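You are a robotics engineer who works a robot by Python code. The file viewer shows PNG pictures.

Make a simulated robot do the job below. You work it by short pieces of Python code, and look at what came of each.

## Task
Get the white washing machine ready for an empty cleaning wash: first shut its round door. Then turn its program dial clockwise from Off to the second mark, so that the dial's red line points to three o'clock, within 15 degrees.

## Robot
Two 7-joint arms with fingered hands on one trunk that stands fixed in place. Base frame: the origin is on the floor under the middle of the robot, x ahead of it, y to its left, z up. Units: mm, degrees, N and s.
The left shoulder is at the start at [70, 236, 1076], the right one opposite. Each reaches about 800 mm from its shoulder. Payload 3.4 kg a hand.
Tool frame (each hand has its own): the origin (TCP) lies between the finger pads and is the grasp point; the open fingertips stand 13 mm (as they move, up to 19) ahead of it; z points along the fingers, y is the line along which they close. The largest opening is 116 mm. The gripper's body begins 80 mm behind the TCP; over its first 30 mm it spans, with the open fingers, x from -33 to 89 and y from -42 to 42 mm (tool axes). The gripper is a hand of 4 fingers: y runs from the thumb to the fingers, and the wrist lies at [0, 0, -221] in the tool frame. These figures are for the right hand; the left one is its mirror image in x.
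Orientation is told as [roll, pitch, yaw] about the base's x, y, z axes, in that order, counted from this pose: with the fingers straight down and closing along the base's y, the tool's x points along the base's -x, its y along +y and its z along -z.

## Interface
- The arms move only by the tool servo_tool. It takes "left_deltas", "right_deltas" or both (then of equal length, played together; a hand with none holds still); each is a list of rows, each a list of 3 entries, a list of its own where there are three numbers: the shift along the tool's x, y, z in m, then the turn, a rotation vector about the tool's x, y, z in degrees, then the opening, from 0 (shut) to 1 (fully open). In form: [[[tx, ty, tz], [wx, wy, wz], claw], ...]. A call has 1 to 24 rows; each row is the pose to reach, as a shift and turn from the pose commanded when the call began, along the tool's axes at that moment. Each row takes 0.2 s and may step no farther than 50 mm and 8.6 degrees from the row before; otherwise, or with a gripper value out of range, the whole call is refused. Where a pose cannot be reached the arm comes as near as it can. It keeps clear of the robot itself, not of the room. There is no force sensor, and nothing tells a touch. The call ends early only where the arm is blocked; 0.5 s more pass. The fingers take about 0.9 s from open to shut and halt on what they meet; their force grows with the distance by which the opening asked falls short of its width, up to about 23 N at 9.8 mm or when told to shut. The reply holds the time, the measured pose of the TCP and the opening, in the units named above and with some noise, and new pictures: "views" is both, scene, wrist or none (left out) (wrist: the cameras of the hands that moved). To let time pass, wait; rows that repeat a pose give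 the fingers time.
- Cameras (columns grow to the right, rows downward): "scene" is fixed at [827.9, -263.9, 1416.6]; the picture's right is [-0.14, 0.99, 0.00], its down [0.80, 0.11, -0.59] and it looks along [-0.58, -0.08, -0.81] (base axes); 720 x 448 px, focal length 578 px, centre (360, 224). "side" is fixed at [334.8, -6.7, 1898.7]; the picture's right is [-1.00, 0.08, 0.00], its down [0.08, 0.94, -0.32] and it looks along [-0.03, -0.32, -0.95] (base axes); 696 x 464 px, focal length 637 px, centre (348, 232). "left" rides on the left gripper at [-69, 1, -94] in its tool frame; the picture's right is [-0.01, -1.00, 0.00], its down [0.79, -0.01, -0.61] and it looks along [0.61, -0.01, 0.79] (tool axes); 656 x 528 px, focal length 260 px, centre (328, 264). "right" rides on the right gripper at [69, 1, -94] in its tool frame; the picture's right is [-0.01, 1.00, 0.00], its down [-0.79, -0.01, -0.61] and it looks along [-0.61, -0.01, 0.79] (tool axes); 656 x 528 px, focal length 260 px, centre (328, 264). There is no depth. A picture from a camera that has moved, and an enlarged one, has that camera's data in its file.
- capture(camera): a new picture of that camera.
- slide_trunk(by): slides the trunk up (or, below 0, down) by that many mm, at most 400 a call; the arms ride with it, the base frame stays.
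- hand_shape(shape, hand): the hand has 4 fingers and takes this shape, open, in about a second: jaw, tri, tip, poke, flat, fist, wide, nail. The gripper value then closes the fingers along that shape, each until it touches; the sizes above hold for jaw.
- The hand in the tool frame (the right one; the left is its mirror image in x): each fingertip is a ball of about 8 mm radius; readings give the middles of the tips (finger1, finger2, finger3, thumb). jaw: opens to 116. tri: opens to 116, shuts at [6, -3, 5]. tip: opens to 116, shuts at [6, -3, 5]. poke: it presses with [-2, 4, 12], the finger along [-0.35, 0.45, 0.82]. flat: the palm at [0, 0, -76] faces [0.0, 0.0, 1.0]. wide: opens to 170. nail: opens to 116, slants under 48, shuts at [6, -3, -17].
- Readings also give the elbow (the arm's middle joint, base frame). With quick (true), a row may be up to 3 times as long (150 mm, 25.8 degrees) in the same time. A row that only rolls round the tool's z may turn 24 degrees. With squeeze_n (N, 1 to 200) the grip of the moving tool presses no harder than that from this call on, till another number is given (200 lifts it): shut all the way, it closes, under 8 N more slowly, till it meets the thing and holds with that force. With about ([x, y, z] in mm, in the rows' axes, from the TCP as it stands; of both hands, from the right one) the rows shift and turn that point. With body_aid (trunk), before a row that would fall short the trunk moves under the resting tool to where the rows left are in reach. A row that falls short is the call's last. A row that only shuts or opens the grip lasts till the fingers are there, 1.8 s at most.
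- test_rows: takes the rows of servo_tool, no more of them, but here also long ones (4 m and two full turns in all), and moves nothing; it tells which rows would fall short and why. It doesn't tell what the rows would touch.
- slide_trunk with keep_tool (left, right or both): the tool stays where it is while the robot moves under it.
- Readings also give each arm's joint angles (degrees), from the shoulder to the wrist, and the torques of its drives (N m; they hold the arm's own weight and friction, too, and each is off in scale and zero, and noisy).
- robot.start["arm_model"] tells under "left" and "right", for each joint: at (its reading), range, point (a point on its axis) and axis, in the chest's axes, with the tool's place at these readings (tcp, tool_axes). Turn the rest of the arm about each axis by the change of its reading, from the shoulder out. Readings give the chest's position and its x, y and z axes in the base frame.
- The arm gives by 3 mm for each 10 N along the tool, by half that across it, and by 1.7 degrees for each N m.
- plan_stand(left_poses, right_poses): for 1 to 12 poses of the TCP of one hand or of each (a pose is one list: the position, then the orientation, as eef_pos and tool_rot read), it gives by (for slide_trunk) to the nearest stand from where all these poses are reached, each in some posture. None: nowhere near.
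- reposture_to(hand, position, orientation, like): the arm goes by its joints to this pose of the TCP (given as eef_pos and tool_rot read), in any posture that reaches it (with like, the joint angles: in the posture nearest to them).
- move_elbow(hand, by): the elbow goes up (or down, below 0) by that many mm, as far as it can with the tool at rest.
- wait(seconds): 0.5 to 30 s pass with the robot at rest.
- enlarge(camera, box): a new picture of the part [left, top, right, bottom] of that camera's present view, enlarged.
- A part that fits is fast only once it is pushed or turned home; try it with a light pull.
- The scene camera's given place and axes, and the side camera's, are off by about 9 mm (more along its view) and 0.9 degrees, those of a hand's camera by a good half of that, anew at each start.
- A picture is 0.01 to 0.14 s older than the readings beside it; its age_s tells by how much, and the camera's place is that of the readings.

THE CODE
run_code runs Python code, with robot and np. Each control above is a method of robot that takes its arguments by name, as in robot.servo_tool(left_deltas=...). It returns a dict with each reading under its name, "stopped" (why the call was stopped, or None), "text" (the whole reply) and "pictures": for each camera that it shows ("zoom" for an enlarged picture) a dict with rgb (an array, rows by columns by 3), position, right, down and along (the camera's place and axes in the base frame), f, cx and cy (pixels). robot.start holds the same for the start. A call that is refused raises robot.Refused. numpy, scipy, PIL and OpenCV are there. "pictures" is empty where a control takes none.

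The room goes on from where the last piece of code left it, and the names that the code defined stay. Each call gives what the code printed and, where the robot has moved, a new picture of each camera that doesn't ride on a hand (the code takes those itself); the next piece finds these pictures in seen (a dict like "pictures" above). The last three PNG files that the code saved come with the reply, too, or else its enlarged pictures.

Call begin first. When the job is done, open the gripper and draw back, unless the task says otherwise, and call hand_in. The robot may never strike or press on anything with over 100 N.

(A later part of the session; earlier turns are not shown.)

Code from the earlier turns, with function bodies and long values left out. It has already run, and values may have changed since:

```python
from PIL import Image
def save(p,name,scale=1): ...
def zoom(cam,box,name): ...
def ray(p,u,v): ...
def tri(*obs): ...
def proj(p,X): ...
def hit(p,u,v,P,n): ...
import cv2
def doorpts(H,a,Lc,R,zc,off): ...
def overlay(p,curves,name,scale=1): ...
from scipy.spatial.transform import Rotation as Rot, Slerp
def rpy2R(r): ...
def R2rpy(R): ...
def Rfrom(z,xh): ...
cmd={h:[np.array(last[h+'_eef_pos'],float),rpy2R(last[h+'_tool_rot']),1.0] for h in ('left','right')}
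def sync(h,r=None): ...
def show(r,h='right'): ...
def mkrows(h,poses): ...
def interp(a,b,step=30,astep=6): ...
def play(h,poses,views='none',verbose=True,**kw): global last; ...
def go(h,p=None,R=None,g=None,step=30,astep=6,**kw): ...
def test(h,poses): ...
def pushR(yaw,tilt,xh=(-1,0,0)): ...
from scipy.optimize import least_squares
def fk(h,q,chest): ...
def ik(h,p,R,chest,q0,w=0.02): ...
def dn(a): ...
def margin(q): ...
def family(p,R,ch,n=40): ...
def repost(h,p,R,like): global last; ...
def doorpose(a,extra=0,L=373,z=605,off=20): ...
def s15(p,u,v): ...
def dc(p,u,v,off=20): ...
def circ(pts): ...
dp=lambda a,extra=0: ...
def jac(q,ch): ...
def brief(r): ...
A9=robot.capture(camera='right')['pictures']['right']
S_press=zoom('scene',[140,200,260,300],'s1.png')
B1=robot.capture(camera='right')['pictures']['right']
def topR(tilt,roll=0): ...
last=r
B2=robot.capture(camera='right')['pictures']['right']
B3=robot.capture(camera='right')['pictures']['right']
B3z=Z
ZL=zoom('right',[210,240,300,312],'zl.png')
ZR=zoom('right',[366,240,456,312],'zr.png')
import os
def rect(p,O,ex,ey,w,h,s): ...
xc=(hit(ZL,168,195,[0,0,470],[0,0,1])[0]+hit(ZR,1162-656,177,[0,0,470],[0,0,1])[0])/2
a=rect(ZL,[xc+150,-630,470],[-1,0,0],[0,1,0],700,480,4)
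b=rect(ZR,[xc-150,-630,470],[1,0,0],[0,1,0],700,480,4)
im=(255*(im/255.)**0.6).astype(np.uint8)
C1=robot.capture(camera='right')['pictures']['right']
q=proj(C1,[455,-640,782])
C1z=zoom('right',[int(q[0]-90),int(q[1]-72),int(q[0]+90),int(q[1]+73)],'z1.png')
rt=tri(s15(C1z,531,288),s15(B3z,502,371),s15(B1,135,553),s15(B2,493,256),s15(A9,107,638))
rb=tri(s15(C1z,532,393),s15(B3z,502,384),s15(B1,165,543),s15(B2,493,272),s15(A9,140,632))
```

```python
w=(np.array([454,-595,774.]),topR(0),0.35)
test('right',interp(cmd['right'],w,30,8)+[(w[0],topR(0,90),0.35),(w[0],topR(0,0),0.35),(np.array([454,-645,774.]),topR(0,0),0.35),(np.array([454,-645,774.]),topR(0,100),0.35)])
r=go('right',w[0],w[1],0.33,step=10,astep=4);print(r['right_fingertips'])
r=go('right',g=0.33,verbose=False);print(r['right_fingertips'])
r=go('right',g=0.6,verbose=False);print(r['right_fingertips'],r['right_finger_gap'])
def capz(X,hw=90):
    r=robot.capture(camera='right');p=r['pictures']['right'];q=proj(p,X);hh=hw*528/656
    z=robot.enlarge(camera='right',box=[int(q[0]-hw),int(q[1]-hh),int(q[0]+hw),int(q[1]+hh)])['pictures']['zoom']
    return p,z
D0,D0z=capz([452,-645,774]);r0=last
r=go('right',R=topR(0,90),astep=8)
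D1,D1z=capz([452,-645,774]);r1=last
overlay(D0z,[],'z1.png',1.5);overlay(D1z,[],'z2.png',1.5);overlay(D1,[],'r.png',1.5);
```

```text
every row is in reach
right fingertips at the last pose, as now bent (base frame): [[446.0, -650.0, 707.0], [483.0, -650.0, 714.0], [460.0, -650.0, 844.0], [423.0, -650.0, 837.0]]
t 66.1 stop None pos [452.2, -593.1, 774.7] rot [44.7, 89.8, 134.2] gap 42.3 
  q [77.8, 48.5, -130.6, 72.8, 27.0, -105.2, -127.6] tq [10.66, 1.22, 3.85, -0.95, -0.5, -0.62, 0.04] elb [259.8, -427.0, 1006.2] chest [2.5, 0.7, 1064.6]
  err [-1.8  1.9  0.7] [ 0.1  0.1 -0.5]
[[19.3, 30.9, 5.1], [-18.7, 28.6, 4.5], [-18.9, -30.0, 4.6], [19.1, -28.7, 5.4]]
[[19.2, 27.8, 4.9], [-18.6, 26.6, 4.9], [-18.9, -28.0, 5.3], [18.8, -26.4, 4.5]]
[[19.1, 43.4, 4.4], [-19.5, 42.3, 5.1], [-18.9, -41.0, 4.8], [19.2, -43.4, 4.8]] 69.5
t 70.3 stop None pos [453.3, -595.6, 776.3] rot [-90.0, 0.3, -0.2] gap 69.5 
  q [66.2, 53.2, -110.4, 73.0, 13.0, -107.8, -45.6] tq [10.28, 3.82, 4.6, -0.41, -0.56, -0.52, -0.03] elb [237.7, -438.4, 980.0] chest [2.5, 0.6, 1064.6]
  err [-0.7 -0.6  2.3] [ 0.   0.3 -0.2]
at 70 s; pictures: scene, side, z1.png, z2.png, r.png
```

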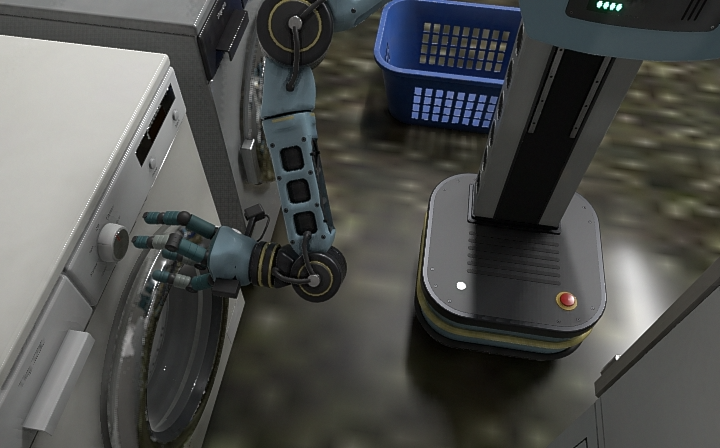

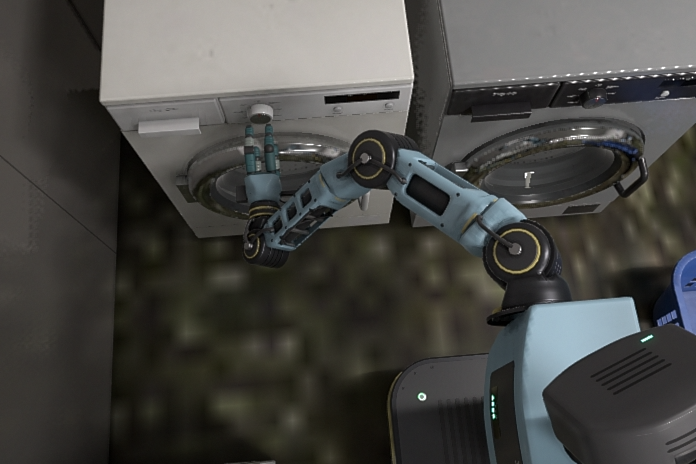

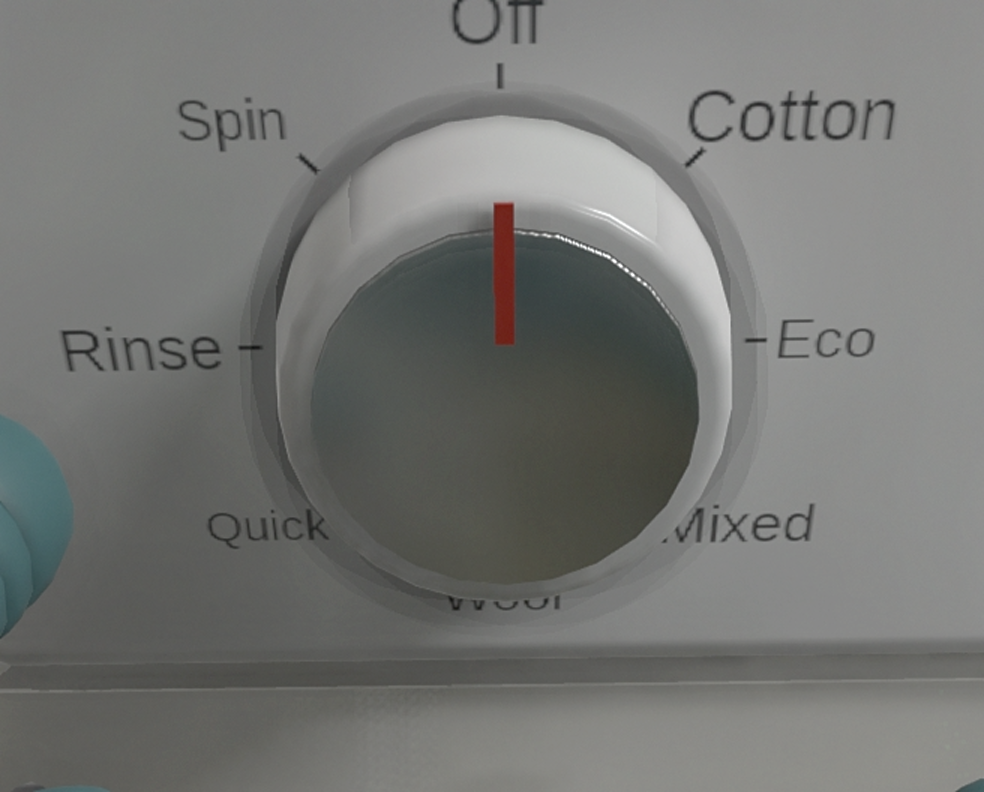

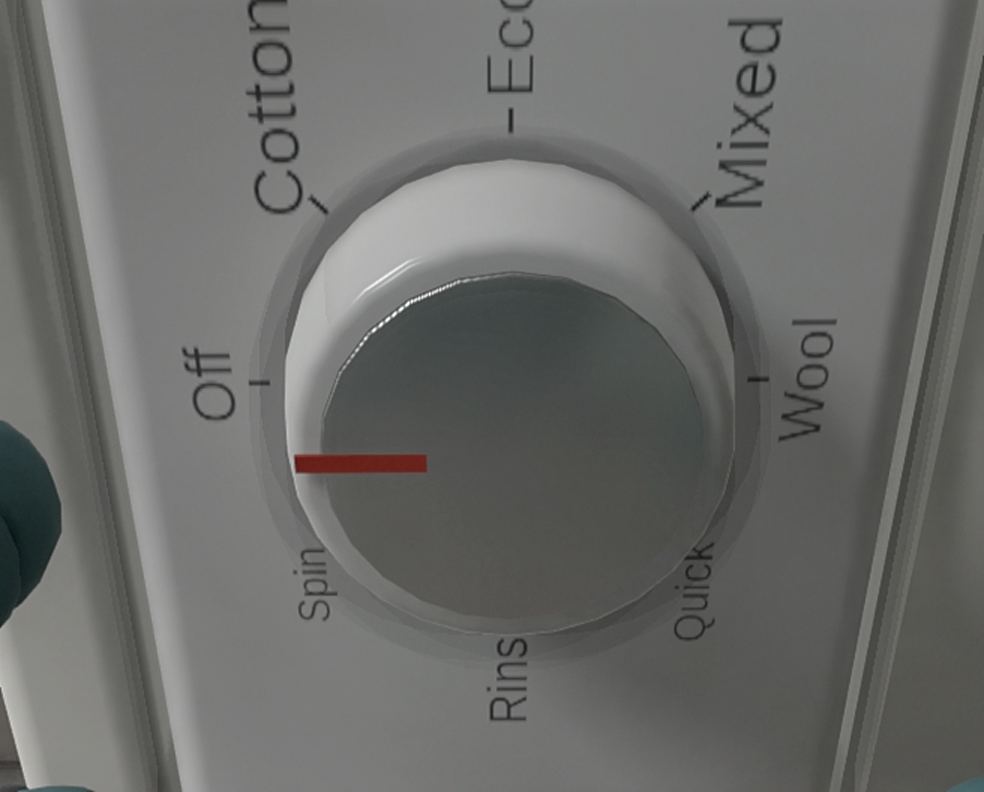

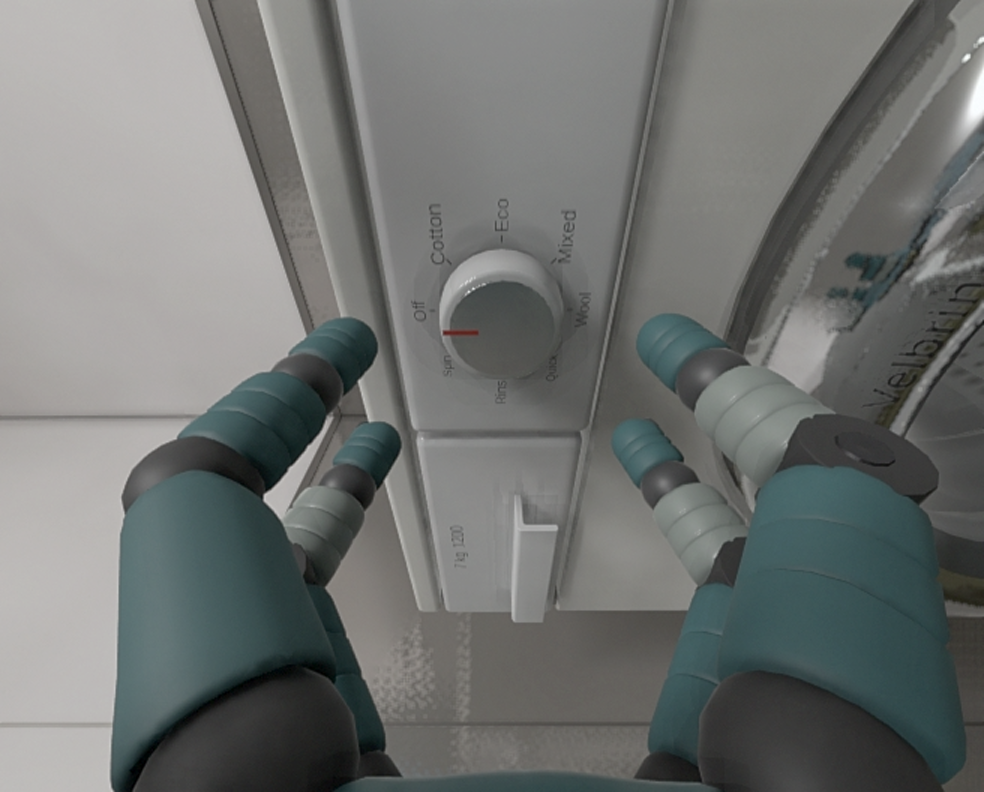

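```python
def corr(p,c):
    M=np.column_stack([p['right'],p['down'],p['along']]);M2=M@Rot.from_rotvec(c[3:],degrees=True).as_matrix()
    q=dict(p);q['position']=np.array(p['position'])+M@c[:3];q['right'],q['down'],q['along']=M2.T;return q
# params: cx,cz,yface,ypanel,r_top,r_bot,r_tick
def model(x,name):
    cx,cz,yf,yp,r1_,r2_,rt_=x[:7]
    if name=='rt': return [cx,yf,cz+r1_]
    if name=='rb': return [cx,yf,cz+r2_]
    a=np.radians(name);return [cx-rt_*np.sin(a),yp,cz+rt_*np.cos(a)]
obs=[(C1z,'rt',531,288),(B3z,'rt',502,371),(B1,'rt',135,553),(B2,'rt',493,256),(A9,'rt',107,638),(D0z,'rt',504,203),(D1z,'rt',295,464),
(C1z,'rb',532,393),(B3z,'rb',502,384),(B1,'rb',165,543),(B2,'rb',493,272),(A9,'rb',140,632),(D0z,'rb',505,345),(D1z,'rb',427,463),
(C1z,0,529,157),(B3z,0,501,294),(B2,0,492,216),(D0z,0,500,76),(D1z,0,259,383),
(C1z,90,744,364),(B3z,90,600,324),(D0z,90,756,340),(D1z,90,511,121),
(C1z,270,320,370),(B3z,270,406,327),(D0z,270,250,348),
(C1z,45,693,221),(D0z,45,695,157),(D1z,45,318,204),(C1z,315,368,227),(D0z,315,308,163),(D1z,135,701,202),(D1z,180,758,379)]
def res(x):
    out=[]
    for p,nm,u,v in obs:
        o,d=ray(corr(p,x[7:]),u/1.5,v/1.5);e=np.array(model(x,nm))-o;out+=list(e-d*(e@d))
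    return np.r_[out,x[7:10]/4,x[10:]/0.5]
s=least_squares(res,[453,775,-641,-663,23,8,32,0,0,0,0,0,0]);print(s.x.round(2),np.abs(s.fun[:-6]).max(),s.fun[:-6].std())
CC=s.x[7:];DX=s.x[:7]
for p,uvs in [(D0z,[(277,350),(731,350)]),(D1z,[(285,390),(734,390)])]:
    a,b=[hit(corr(p,CC),u/1.5,v/1.5,[0,DX[3]+8,0],[0,1,0]) for u,v in uvs];print(a.round(1),b.round(1),np.linalg.norm(a-b))
```

```text
[ 4.5412e+02  7.7594e+02 -6.4652e+02 -6.6833e+02  2.4000e+01  9.5800e+00
  3.0060e+01 -1.9100e+00 -6.9200e+00  6.1500e+00  1.1000e-01 -7.5000e-01
  2.8000e-01] 1.300771956085537 0.4178105920256313
[ 480.3 -660.3  779.5] [ 428.7 -660.3  778.6] 51.57496214973781
[ 451.4 -660.3  801.8] [ 452.2 -660.3  750.4] 51.41449283379548
at 70 s; pictures: none, as the robot has not moved
```

```python
r=go('right',[454,-600,776],topR(0,0),0.55,astep=8,verbose=False);brief(r)
r=go('right',[454,-635,776],step=8,verbose=False);brief(r)
r=go('right',[454,-649,776],step=4,verbose=False);brief(r);show(r)
E0=robot.capture(camera='right')['pictures']['right'];overlay(E0,[],'r.png',1.5)
Z=zoom('scene',[70,200,190,290],'z1.png');Z=zoom('side',[220,85,310,150],'z2.png')
```

```text
cmd [ 454. -600.  776.] err [-1.2  0.5  1.1] [-0.1  0.1 -0.3] tq [11.64, 2.2, 3.91, -0.86, -0.42, -0.62, 0.0] tips [[18.0, 40.0, 5.0], [-19.0, 40.0, 5.0], [-19.0, -40.0, 5.0], [19.0, -40.0, 5.0]] None
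cmd [ 454. -635.  776.] err [-1.8 -0.8  1. ] [-0.1 -0.1 -0.2] tq [10.31, 2.55, 3.62, -1.65, -0.48, -0.52, 0.05] tips [[18.0, 40.0, 5.0], [-19.0, 40.0, 5.0], [-19.0, -40.0, 5.0], [19.0, -40.0, 5.0]] None
cmd [ 454. -649.  776.] err [-1.4  0.4  1.5] [-0.1 -0.  -0.2] tq [10.19, 2.29, 3.88, -1.55, -0.44, -0.54, -0.04] tips [[18.0, 40.0, 5.0], [-19.0, 40.0, 5.0], [-19.0, -40.0, 5.0], [19.0, -40.0, 5.0]] None
t 75.8 stop None pos [452.6, -648.6, 777.5] rot [-155.7, 89.9, -65.9] gap 63.2 
  q [75.2, 52.6, -127.2, 66.7, 21.8, -97.7, -131.0] tq [10.19, 2.29, 3.88, -1.55, -0.44, -0.54, -0.04] elb [242.4, -440.9, 1000.4] chest [2.8, -0.3, 1064.5]
z1.png (448, 720, 3) 2879.6 1504.9 119.5
z2.png (464, 696, 3) 4550.2 940.5 1049.4
at 76 s; pictures: scene, side, r.png, z1.png, z2.png
```

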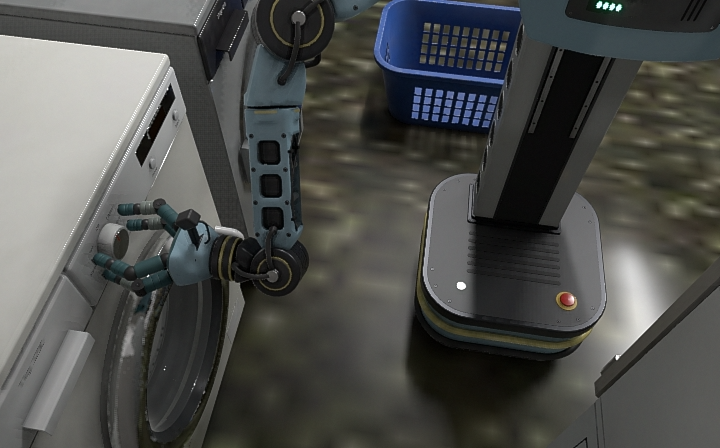

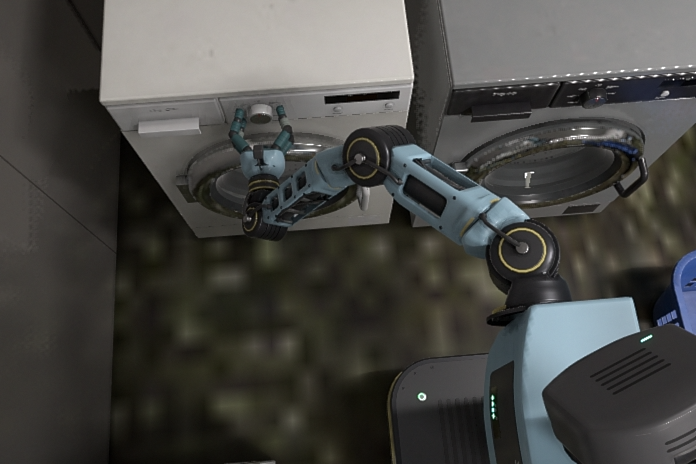

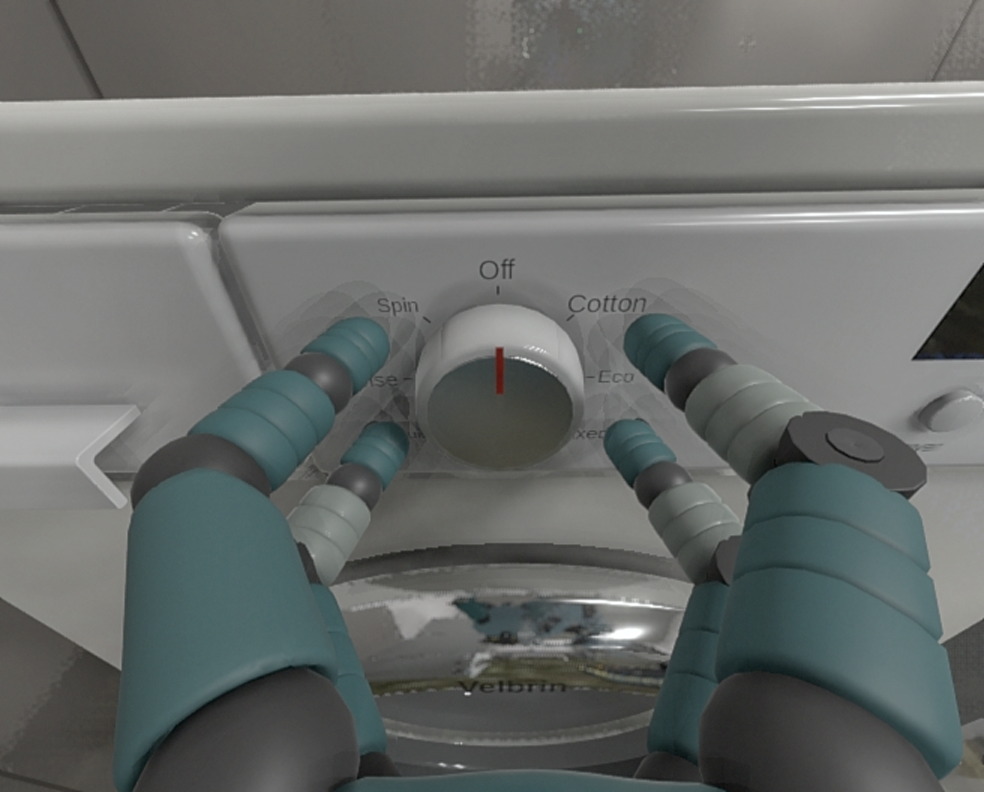

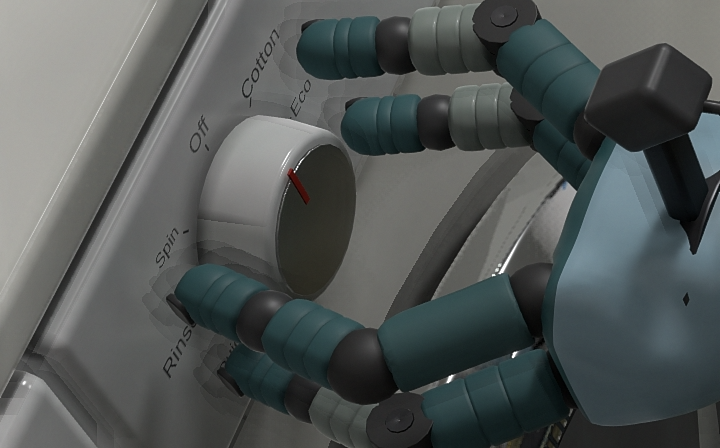

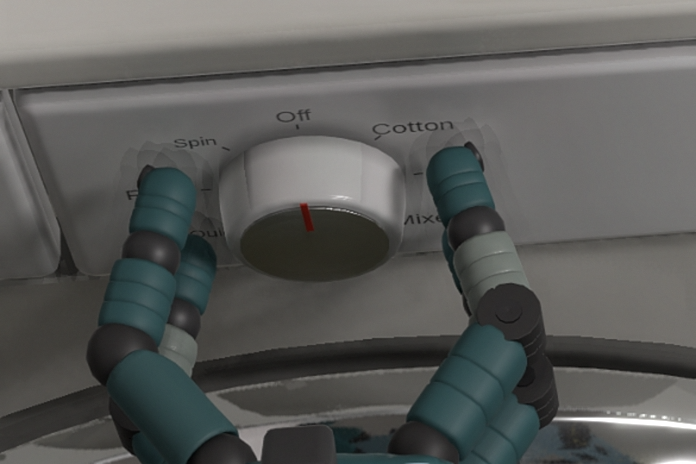

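```python
r=go('right',[455.3,-649,775],step=4,verbose=False);brief(r)
r=go('right',g=0.0,squeeze_n=14,verbose=False);brief(r);print(r['right_finger_gap'])
r=go('right',g=0.0,verbose=False);brief(r);print(r['right_finger_gap'])
E1=robot.capture(camera='right')['pictures']['right'];overlay(E1,[],'r.png',1.5)
Z=zoom('scene',[70,200,190,290],'z1.png')
```

```text
cmd [ 455.3 -649.   775. ] err [-2.5  0.3  1.1] [-0.1 -0.   0.1] tq [10.35, 1.98, 3.91, -1.78, -0.39, -0.5, 0.05] tips [[18.0, 40.0, 5.0], [-19.0, 40.0, 5.0], [-19.0, -40.0, 5.0], [19.0, -40.0, 5.0]] None
cmd [ 455.3 -649.   775. ] err [-2.2  0.6  1.1] [ 0.1  0.1 -0.2] tq [10.77, 2.68, 3.58, -1.05, -0.28, -0.64, 0.04] tips [[19.0, 22.0, 5.0], [-19.0, 23.0, 5.0], [-19.0, -23.0, 5.0], [19.0, -23.0, 3.0]] None
31.4
cmd [ 455.3 -649.   775. ] err [-2.3  0.5  1.1] [-0.1 -0.1  0. ] tq [10.18, 3.02, 3.53, -1.53, -0.29, -0.7, 0.03] tips [[19.0, 22.0, 5.0], [-19.0, 23.0, 5.0], [-19.0, -23.0, 5.0], [19.0, -23.0, 3.0]] None
31.3
z1.png (448, 720, 3) 2879.6 1504.9 119.5
at 79 s; pictures: scene, side, r.png, z1.png
```

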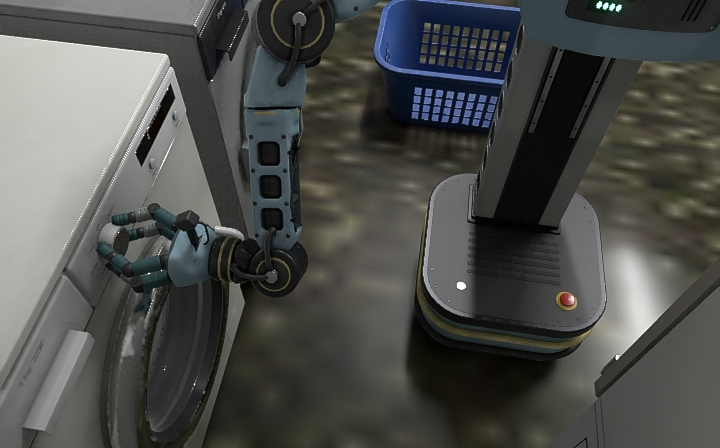

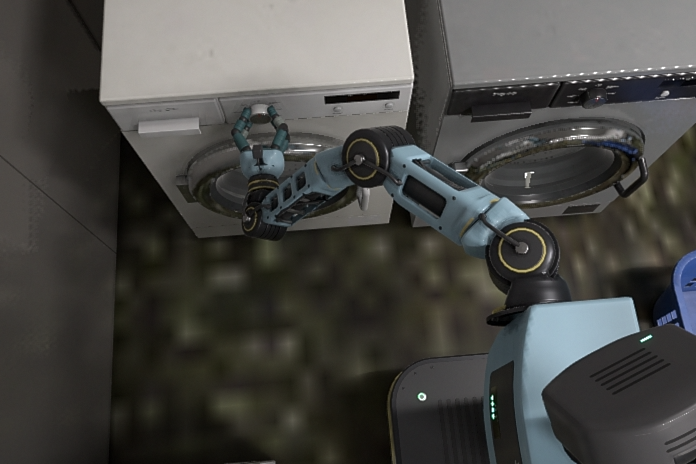

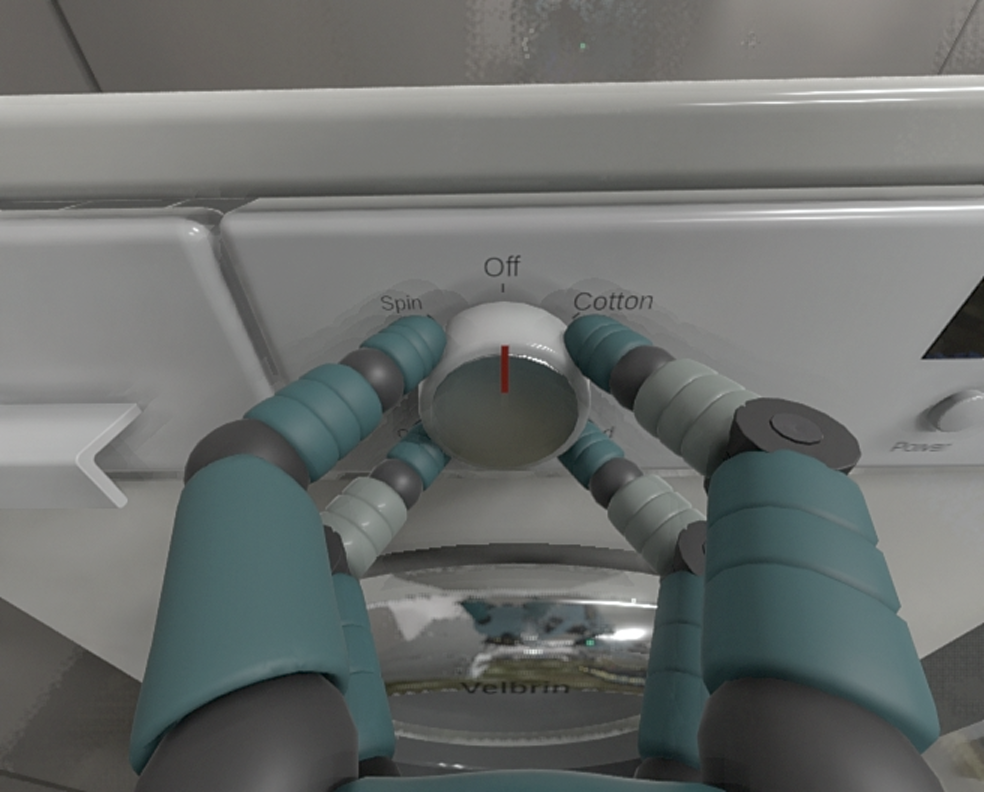

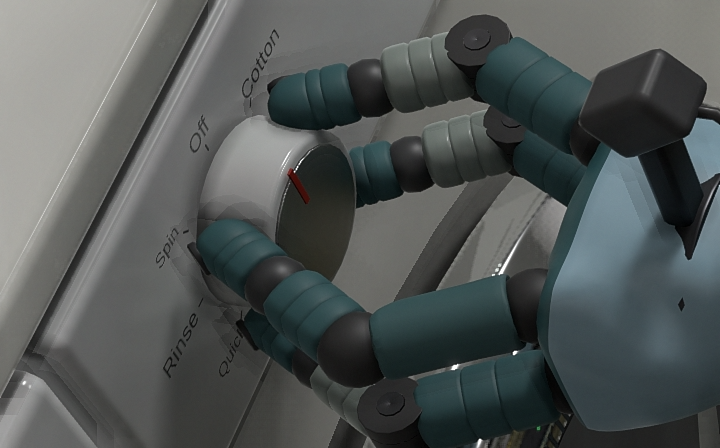

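```python
r=go('right',[454.8,-649,775],R=topR(0,45),astep=4,verbose=False);brief(r);print(r['right_finger_gap'])
E2=robot.capture(camera='right')['pictures']['right'];overlay(E2,[],'r.png',1.5)
Z=zoom('scene',[70,200,190,290],'z1.png')
```

```text
cmd [ 454.8 -649.   775. ] err [-1.5  0.4  0.6] [ 0.   0.  -0.4] tq [9.93, 3.31, 3.81, -1.61, -0.41, -0.68, -0.01] tips [[19.0, 22.0, 5.0], [-19.0, 24.0, 4.0], [-19.0, -24.0, 5.0], [19.0, -23.0, 3.0]] None
32.2
z1.png (448, 720, 3) 2879.6 1504.9 119.5
at 82 s; pictures: scene, side, r.png, z1.png
```

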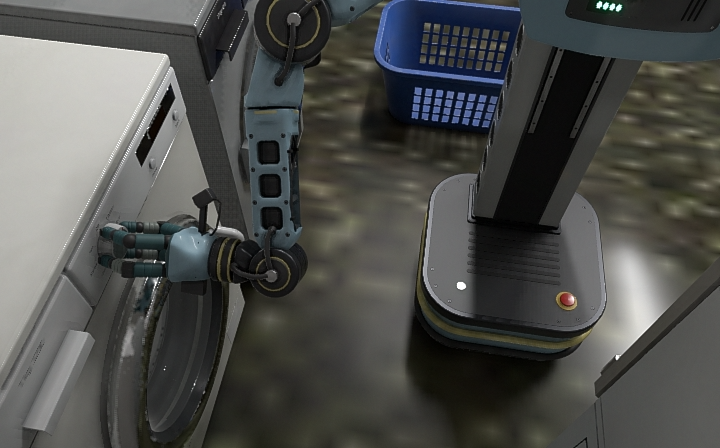

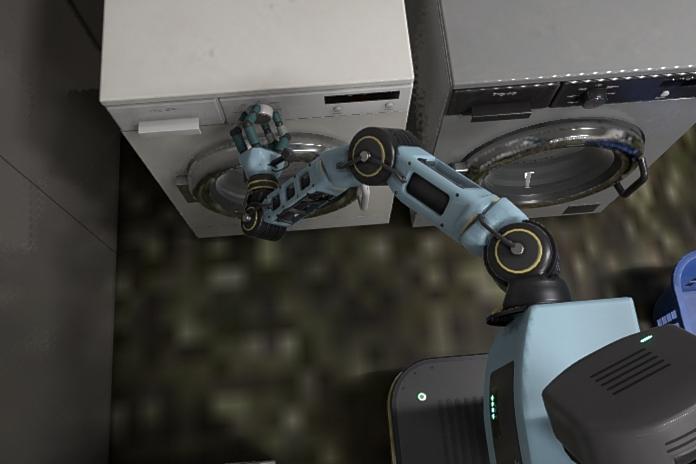

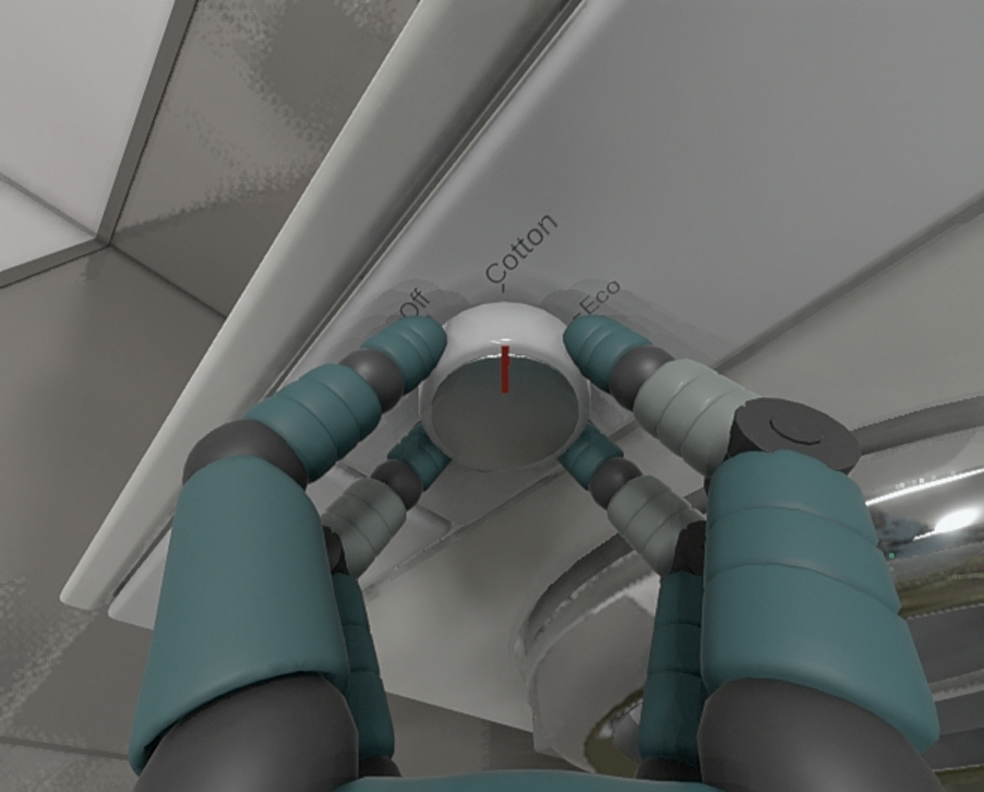

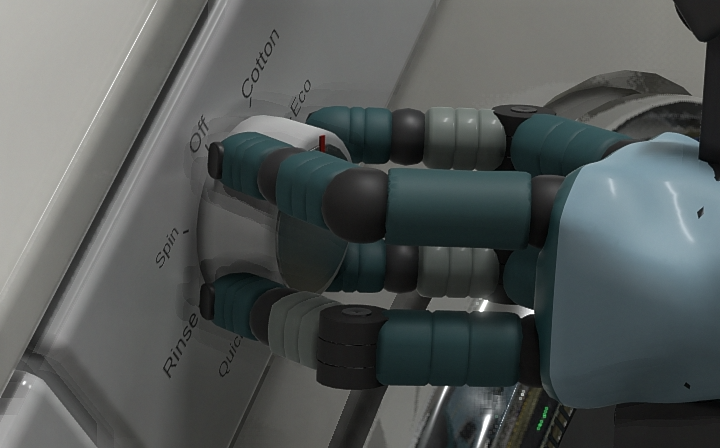

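```python
r=go('right',[454.5,-649,775],R=topR(0,90),astep=4,verbose=False);brief(r);print(r['right_finger_gap'])
E3=robot.capture(camera='right')['pictures']['right'];overlay(E3,[],'r.png',1.5)
```

```text
cmd [ 454.5 -649.   775. ] err [0.1 0.1 0.6] [ 0.1  0.2 -0. ] tq [9.86, 4.62, 3.93, -1.86, -0.6, -1.44, -0.01] tips [[19.0, 22.0, 5.0], [-19.0, 24.0, 4.0], [-19.0, -24.0, 5.0], [19.0, -23.0, 4.0]] None
32.4
at 85 s; pictures: scene, side, r.png
```

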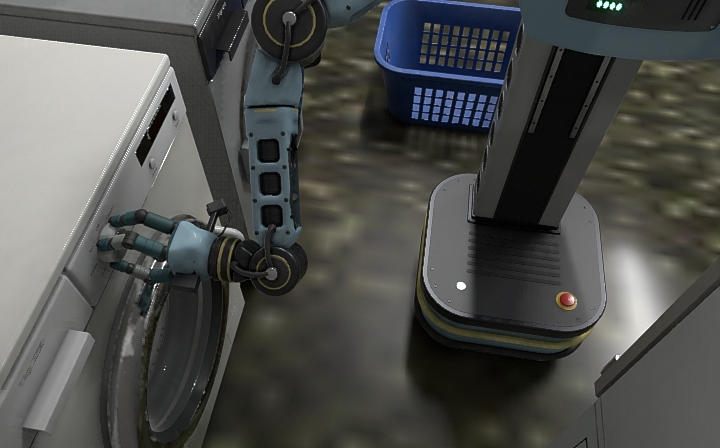

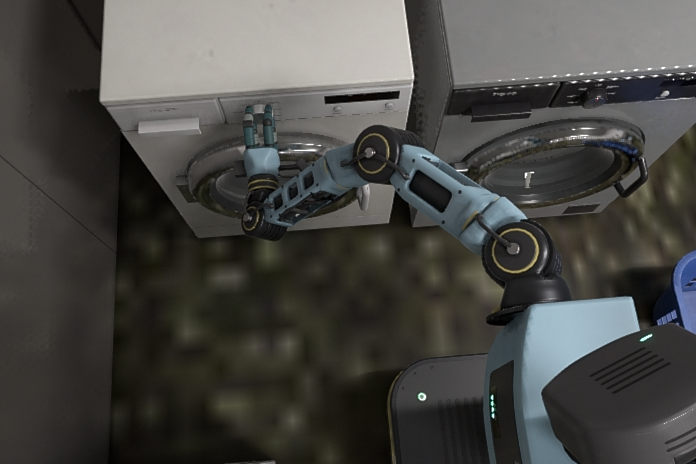

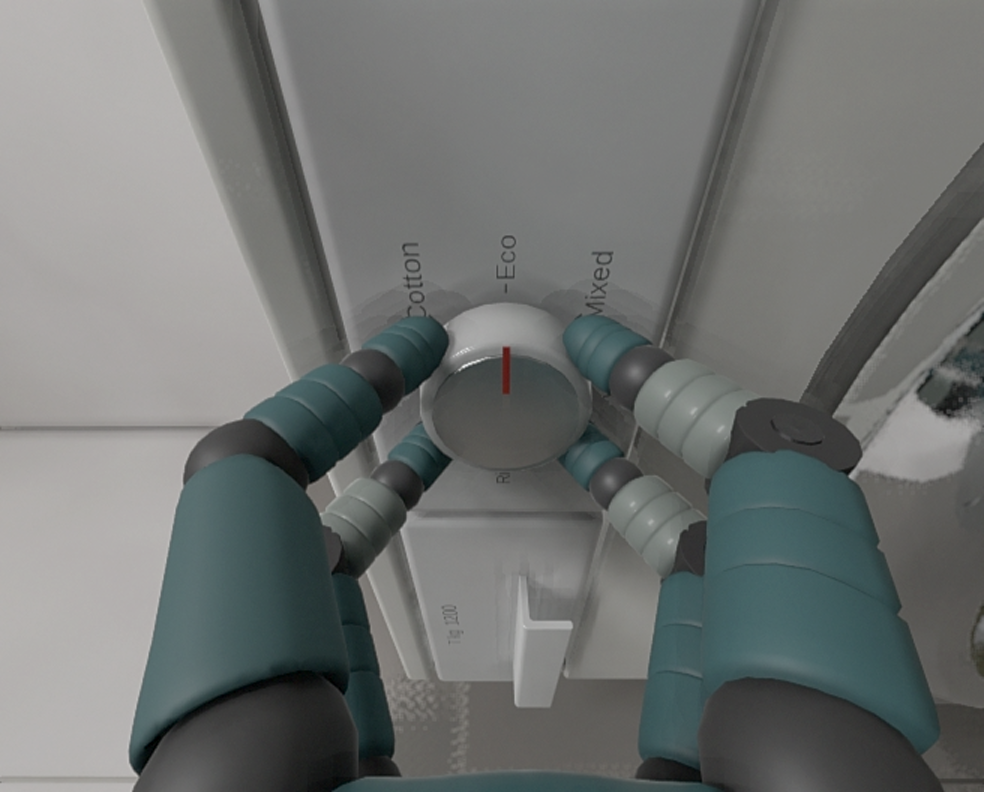

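```python
r=play('right',[(cmd['right'][0],cmd['right'][1],0.52)]*4,verbose=False);brief(r);print(r['right_finger_gap'])
r=go('right',[454.5,-595,776],step=8,verbose=False);brief(r)
F0,F0z=capz([454,-650,776]);overlay(F0z,[],'z1.png',1.2)
r=go('right',[452,-530,880],topR(35,30),1.0,step=15,astep=7)
r=robot.wait(seconds=3);last=r
F1=robot.capture(camera='right')['pictures']['right'];overlay(F1,[],'r.png',1.5)
S_end=zoom('scene',[140,200,260,300],'s2.png')
a=cv2.cvtColor(np.asarray(S_press['rgb']).astype(np.uint8),cv2.COLOR_RGB2GRAY).astype(np.float32)
b=cv2.cvtColor(np.asarray(S_end['rgb']).astype(np.uint8),cv2.COLOR_RGB2GRAY).astype(np.float32)
m=cv2.matchTemplate(b[275:355,460:560],a[285:345,475:545],cv2.TM_CCOEFF_NORMED);print('handle shift px',np.array(cv2.minMaxLoc(m)[3])-[15,10],m.max())
```

```text
cmd [ 454.5 -649.   775. ] err [-0.1  0.4  1.4] [0.  0.2 0. ] tq [10.42, 3.95, 4.34, -0.7, -0.56, -0.51, -0.01] tips [[19.0, 39.0, 5.0], [-18.0, 39.0, 5.0], [-19.0, -38.0, 5.0], [18.0, -38.0, 3.0]] None
60.2
cmd [ 454.5 -595.   776. ] err [ 0.  -0.6  0.8] [0.  0.2 0. ] tq [9.9, 2.9, 4.72, -0.57, -0.51, -0.63, -0.06] tips [[19.0, 39.0, 5.0], [-18.0, 39.0, 5.0], [-19.0, -38.0, 5.0], [18.0, -38.0, 3.0]] None
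t 92.1 stop None pos [452.8, -529.3, 880.4] rot [-35.4, 45.2, 45.0] gap 115.2 
  q [89.5, 71.2, -100.0, 103.8, 40.5, -109.6, -121.4] tq [9.78, -0.2, 6.93, -0.01, -0.46, -0.22, 0.04] elb [185.8, -486.4, 1065.0] chest [3.5, -0.0, 1069.2]
  err [0.8 0.7 0.4] [0.1 0.1 0.1]
s2.png (448, 720, 3) 2591.6 1076.8 107.5
handle shift px [0 0] 0.9995228
at 95 s; pictures: scene, side, z1.png, r.png, s2.png
```

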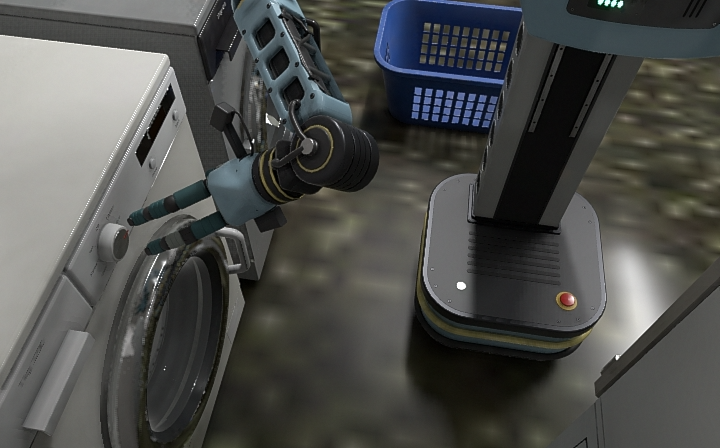

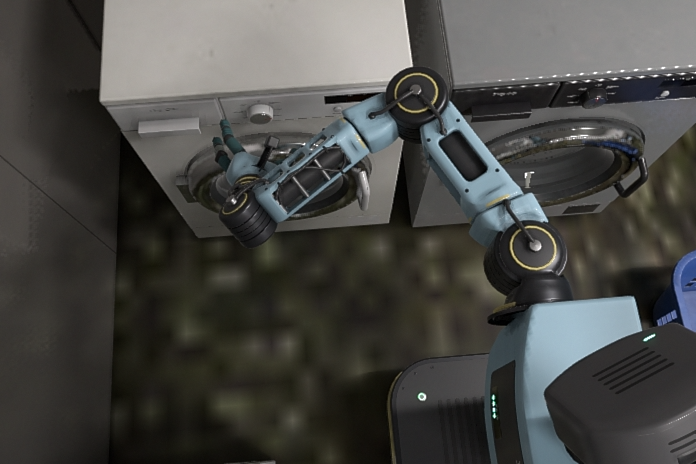

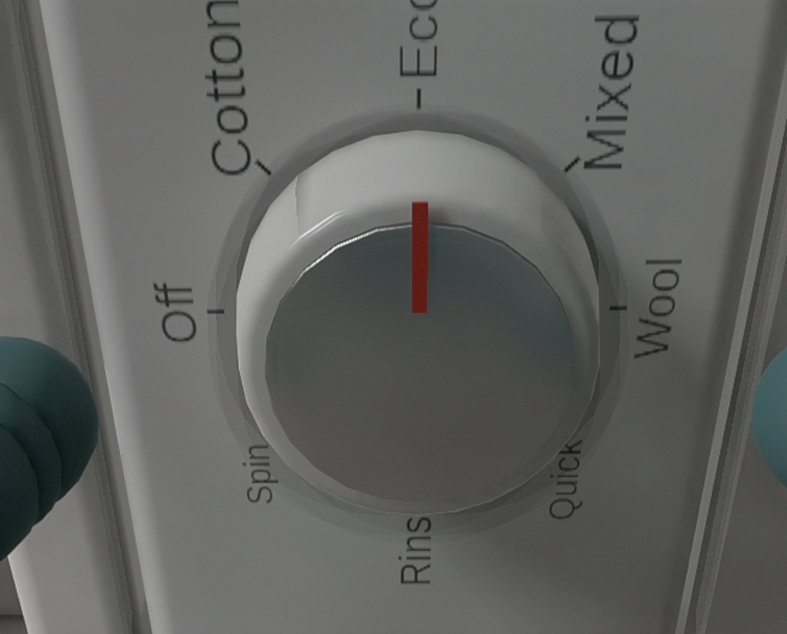

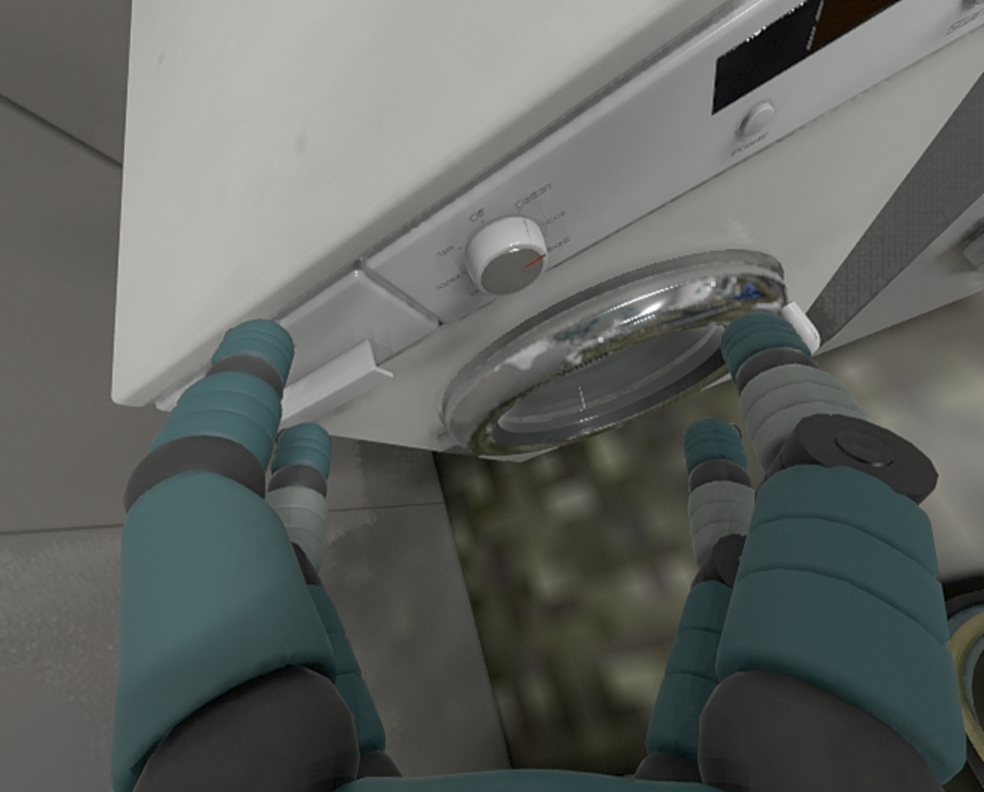

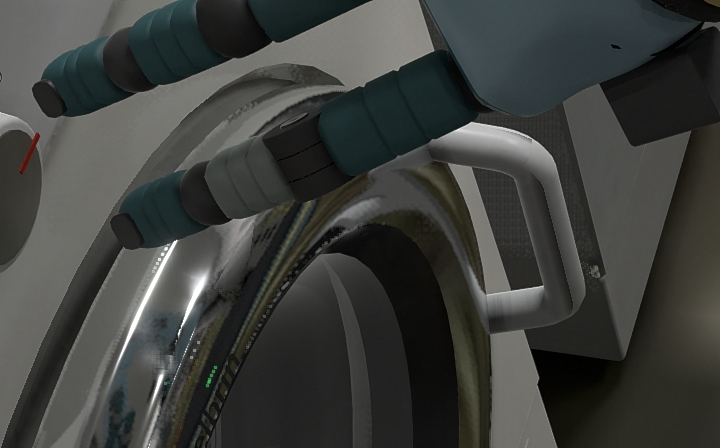

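```python
w=(np.array([430,-400,950.]),pushR(0,65),1.0)
t=test('right',interp(cmd['right'],w,40,10))
if 'every row' in t['text']:
    r=go('right',w[0],w[1],1.0,step=15,astep=6)
Z=zoom('side',[90,80,420,250],'z1.png');Z=zoom('scene',[40,160,280,400],'z2.png')
```

```text
every row is in reach
right fingertips at the last pose, as now bent (base frame): [[412.0, -342.0, 919.0], [450.0, -342.0, 919.0], [449.0, -462.0, 975.0], [411.0, -461.0, 976.0]]
t 98.0 stop None pos [429.0, -398.3, 951.8] rot [-25.1, 0.0, -0.2] gap 115.2 
  q [105.9, 69.8, -93.3, 111.1, 79.1, -114.9, -53.8] tq [8.56, -2.11, 6.78, -0.24, -0.16, -0.17, -0.03] elb [189.0, -480.3, 1100.4] chest [3.3, 0.0, 1070.2]
  err [-1.   1.7  1.8] [-0.1  0.  -0.2]
z1.png (464, 696, 3) 1344.4 544.1 373.3
z2.png (448, 720, 3) 1079.8 672.0 119.5
at 98 s; pictures: scene, side, z1.png, z2.png
```

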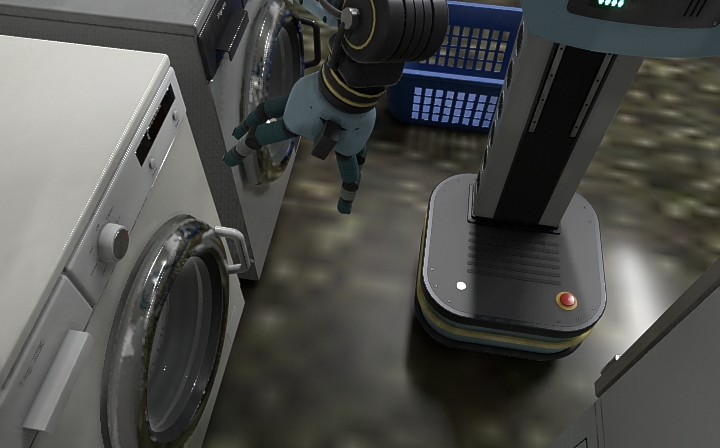

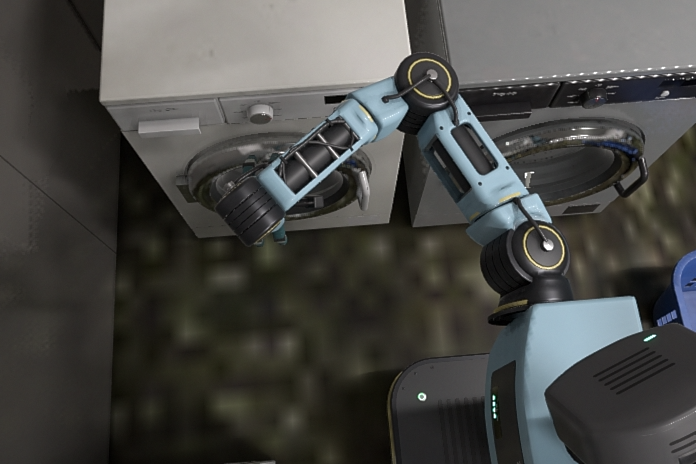

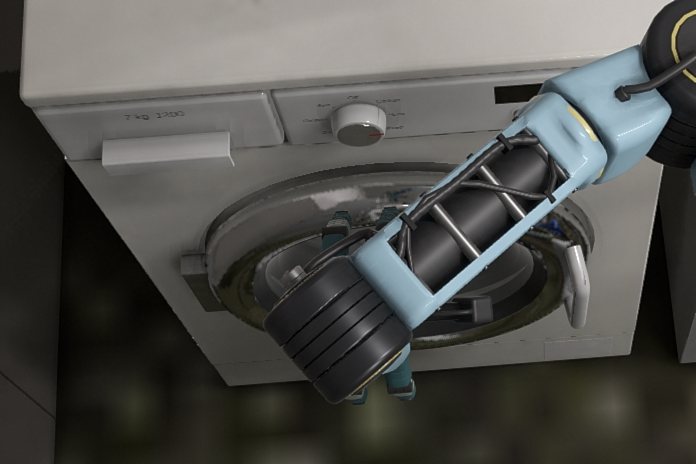

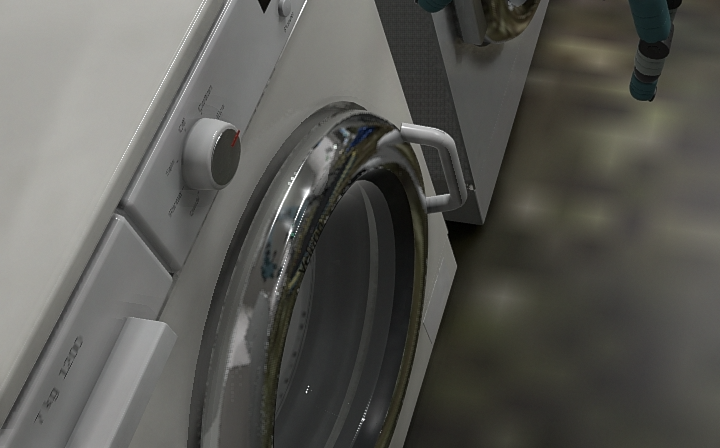

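Request:
hand_in()

```text
Handed in.
```

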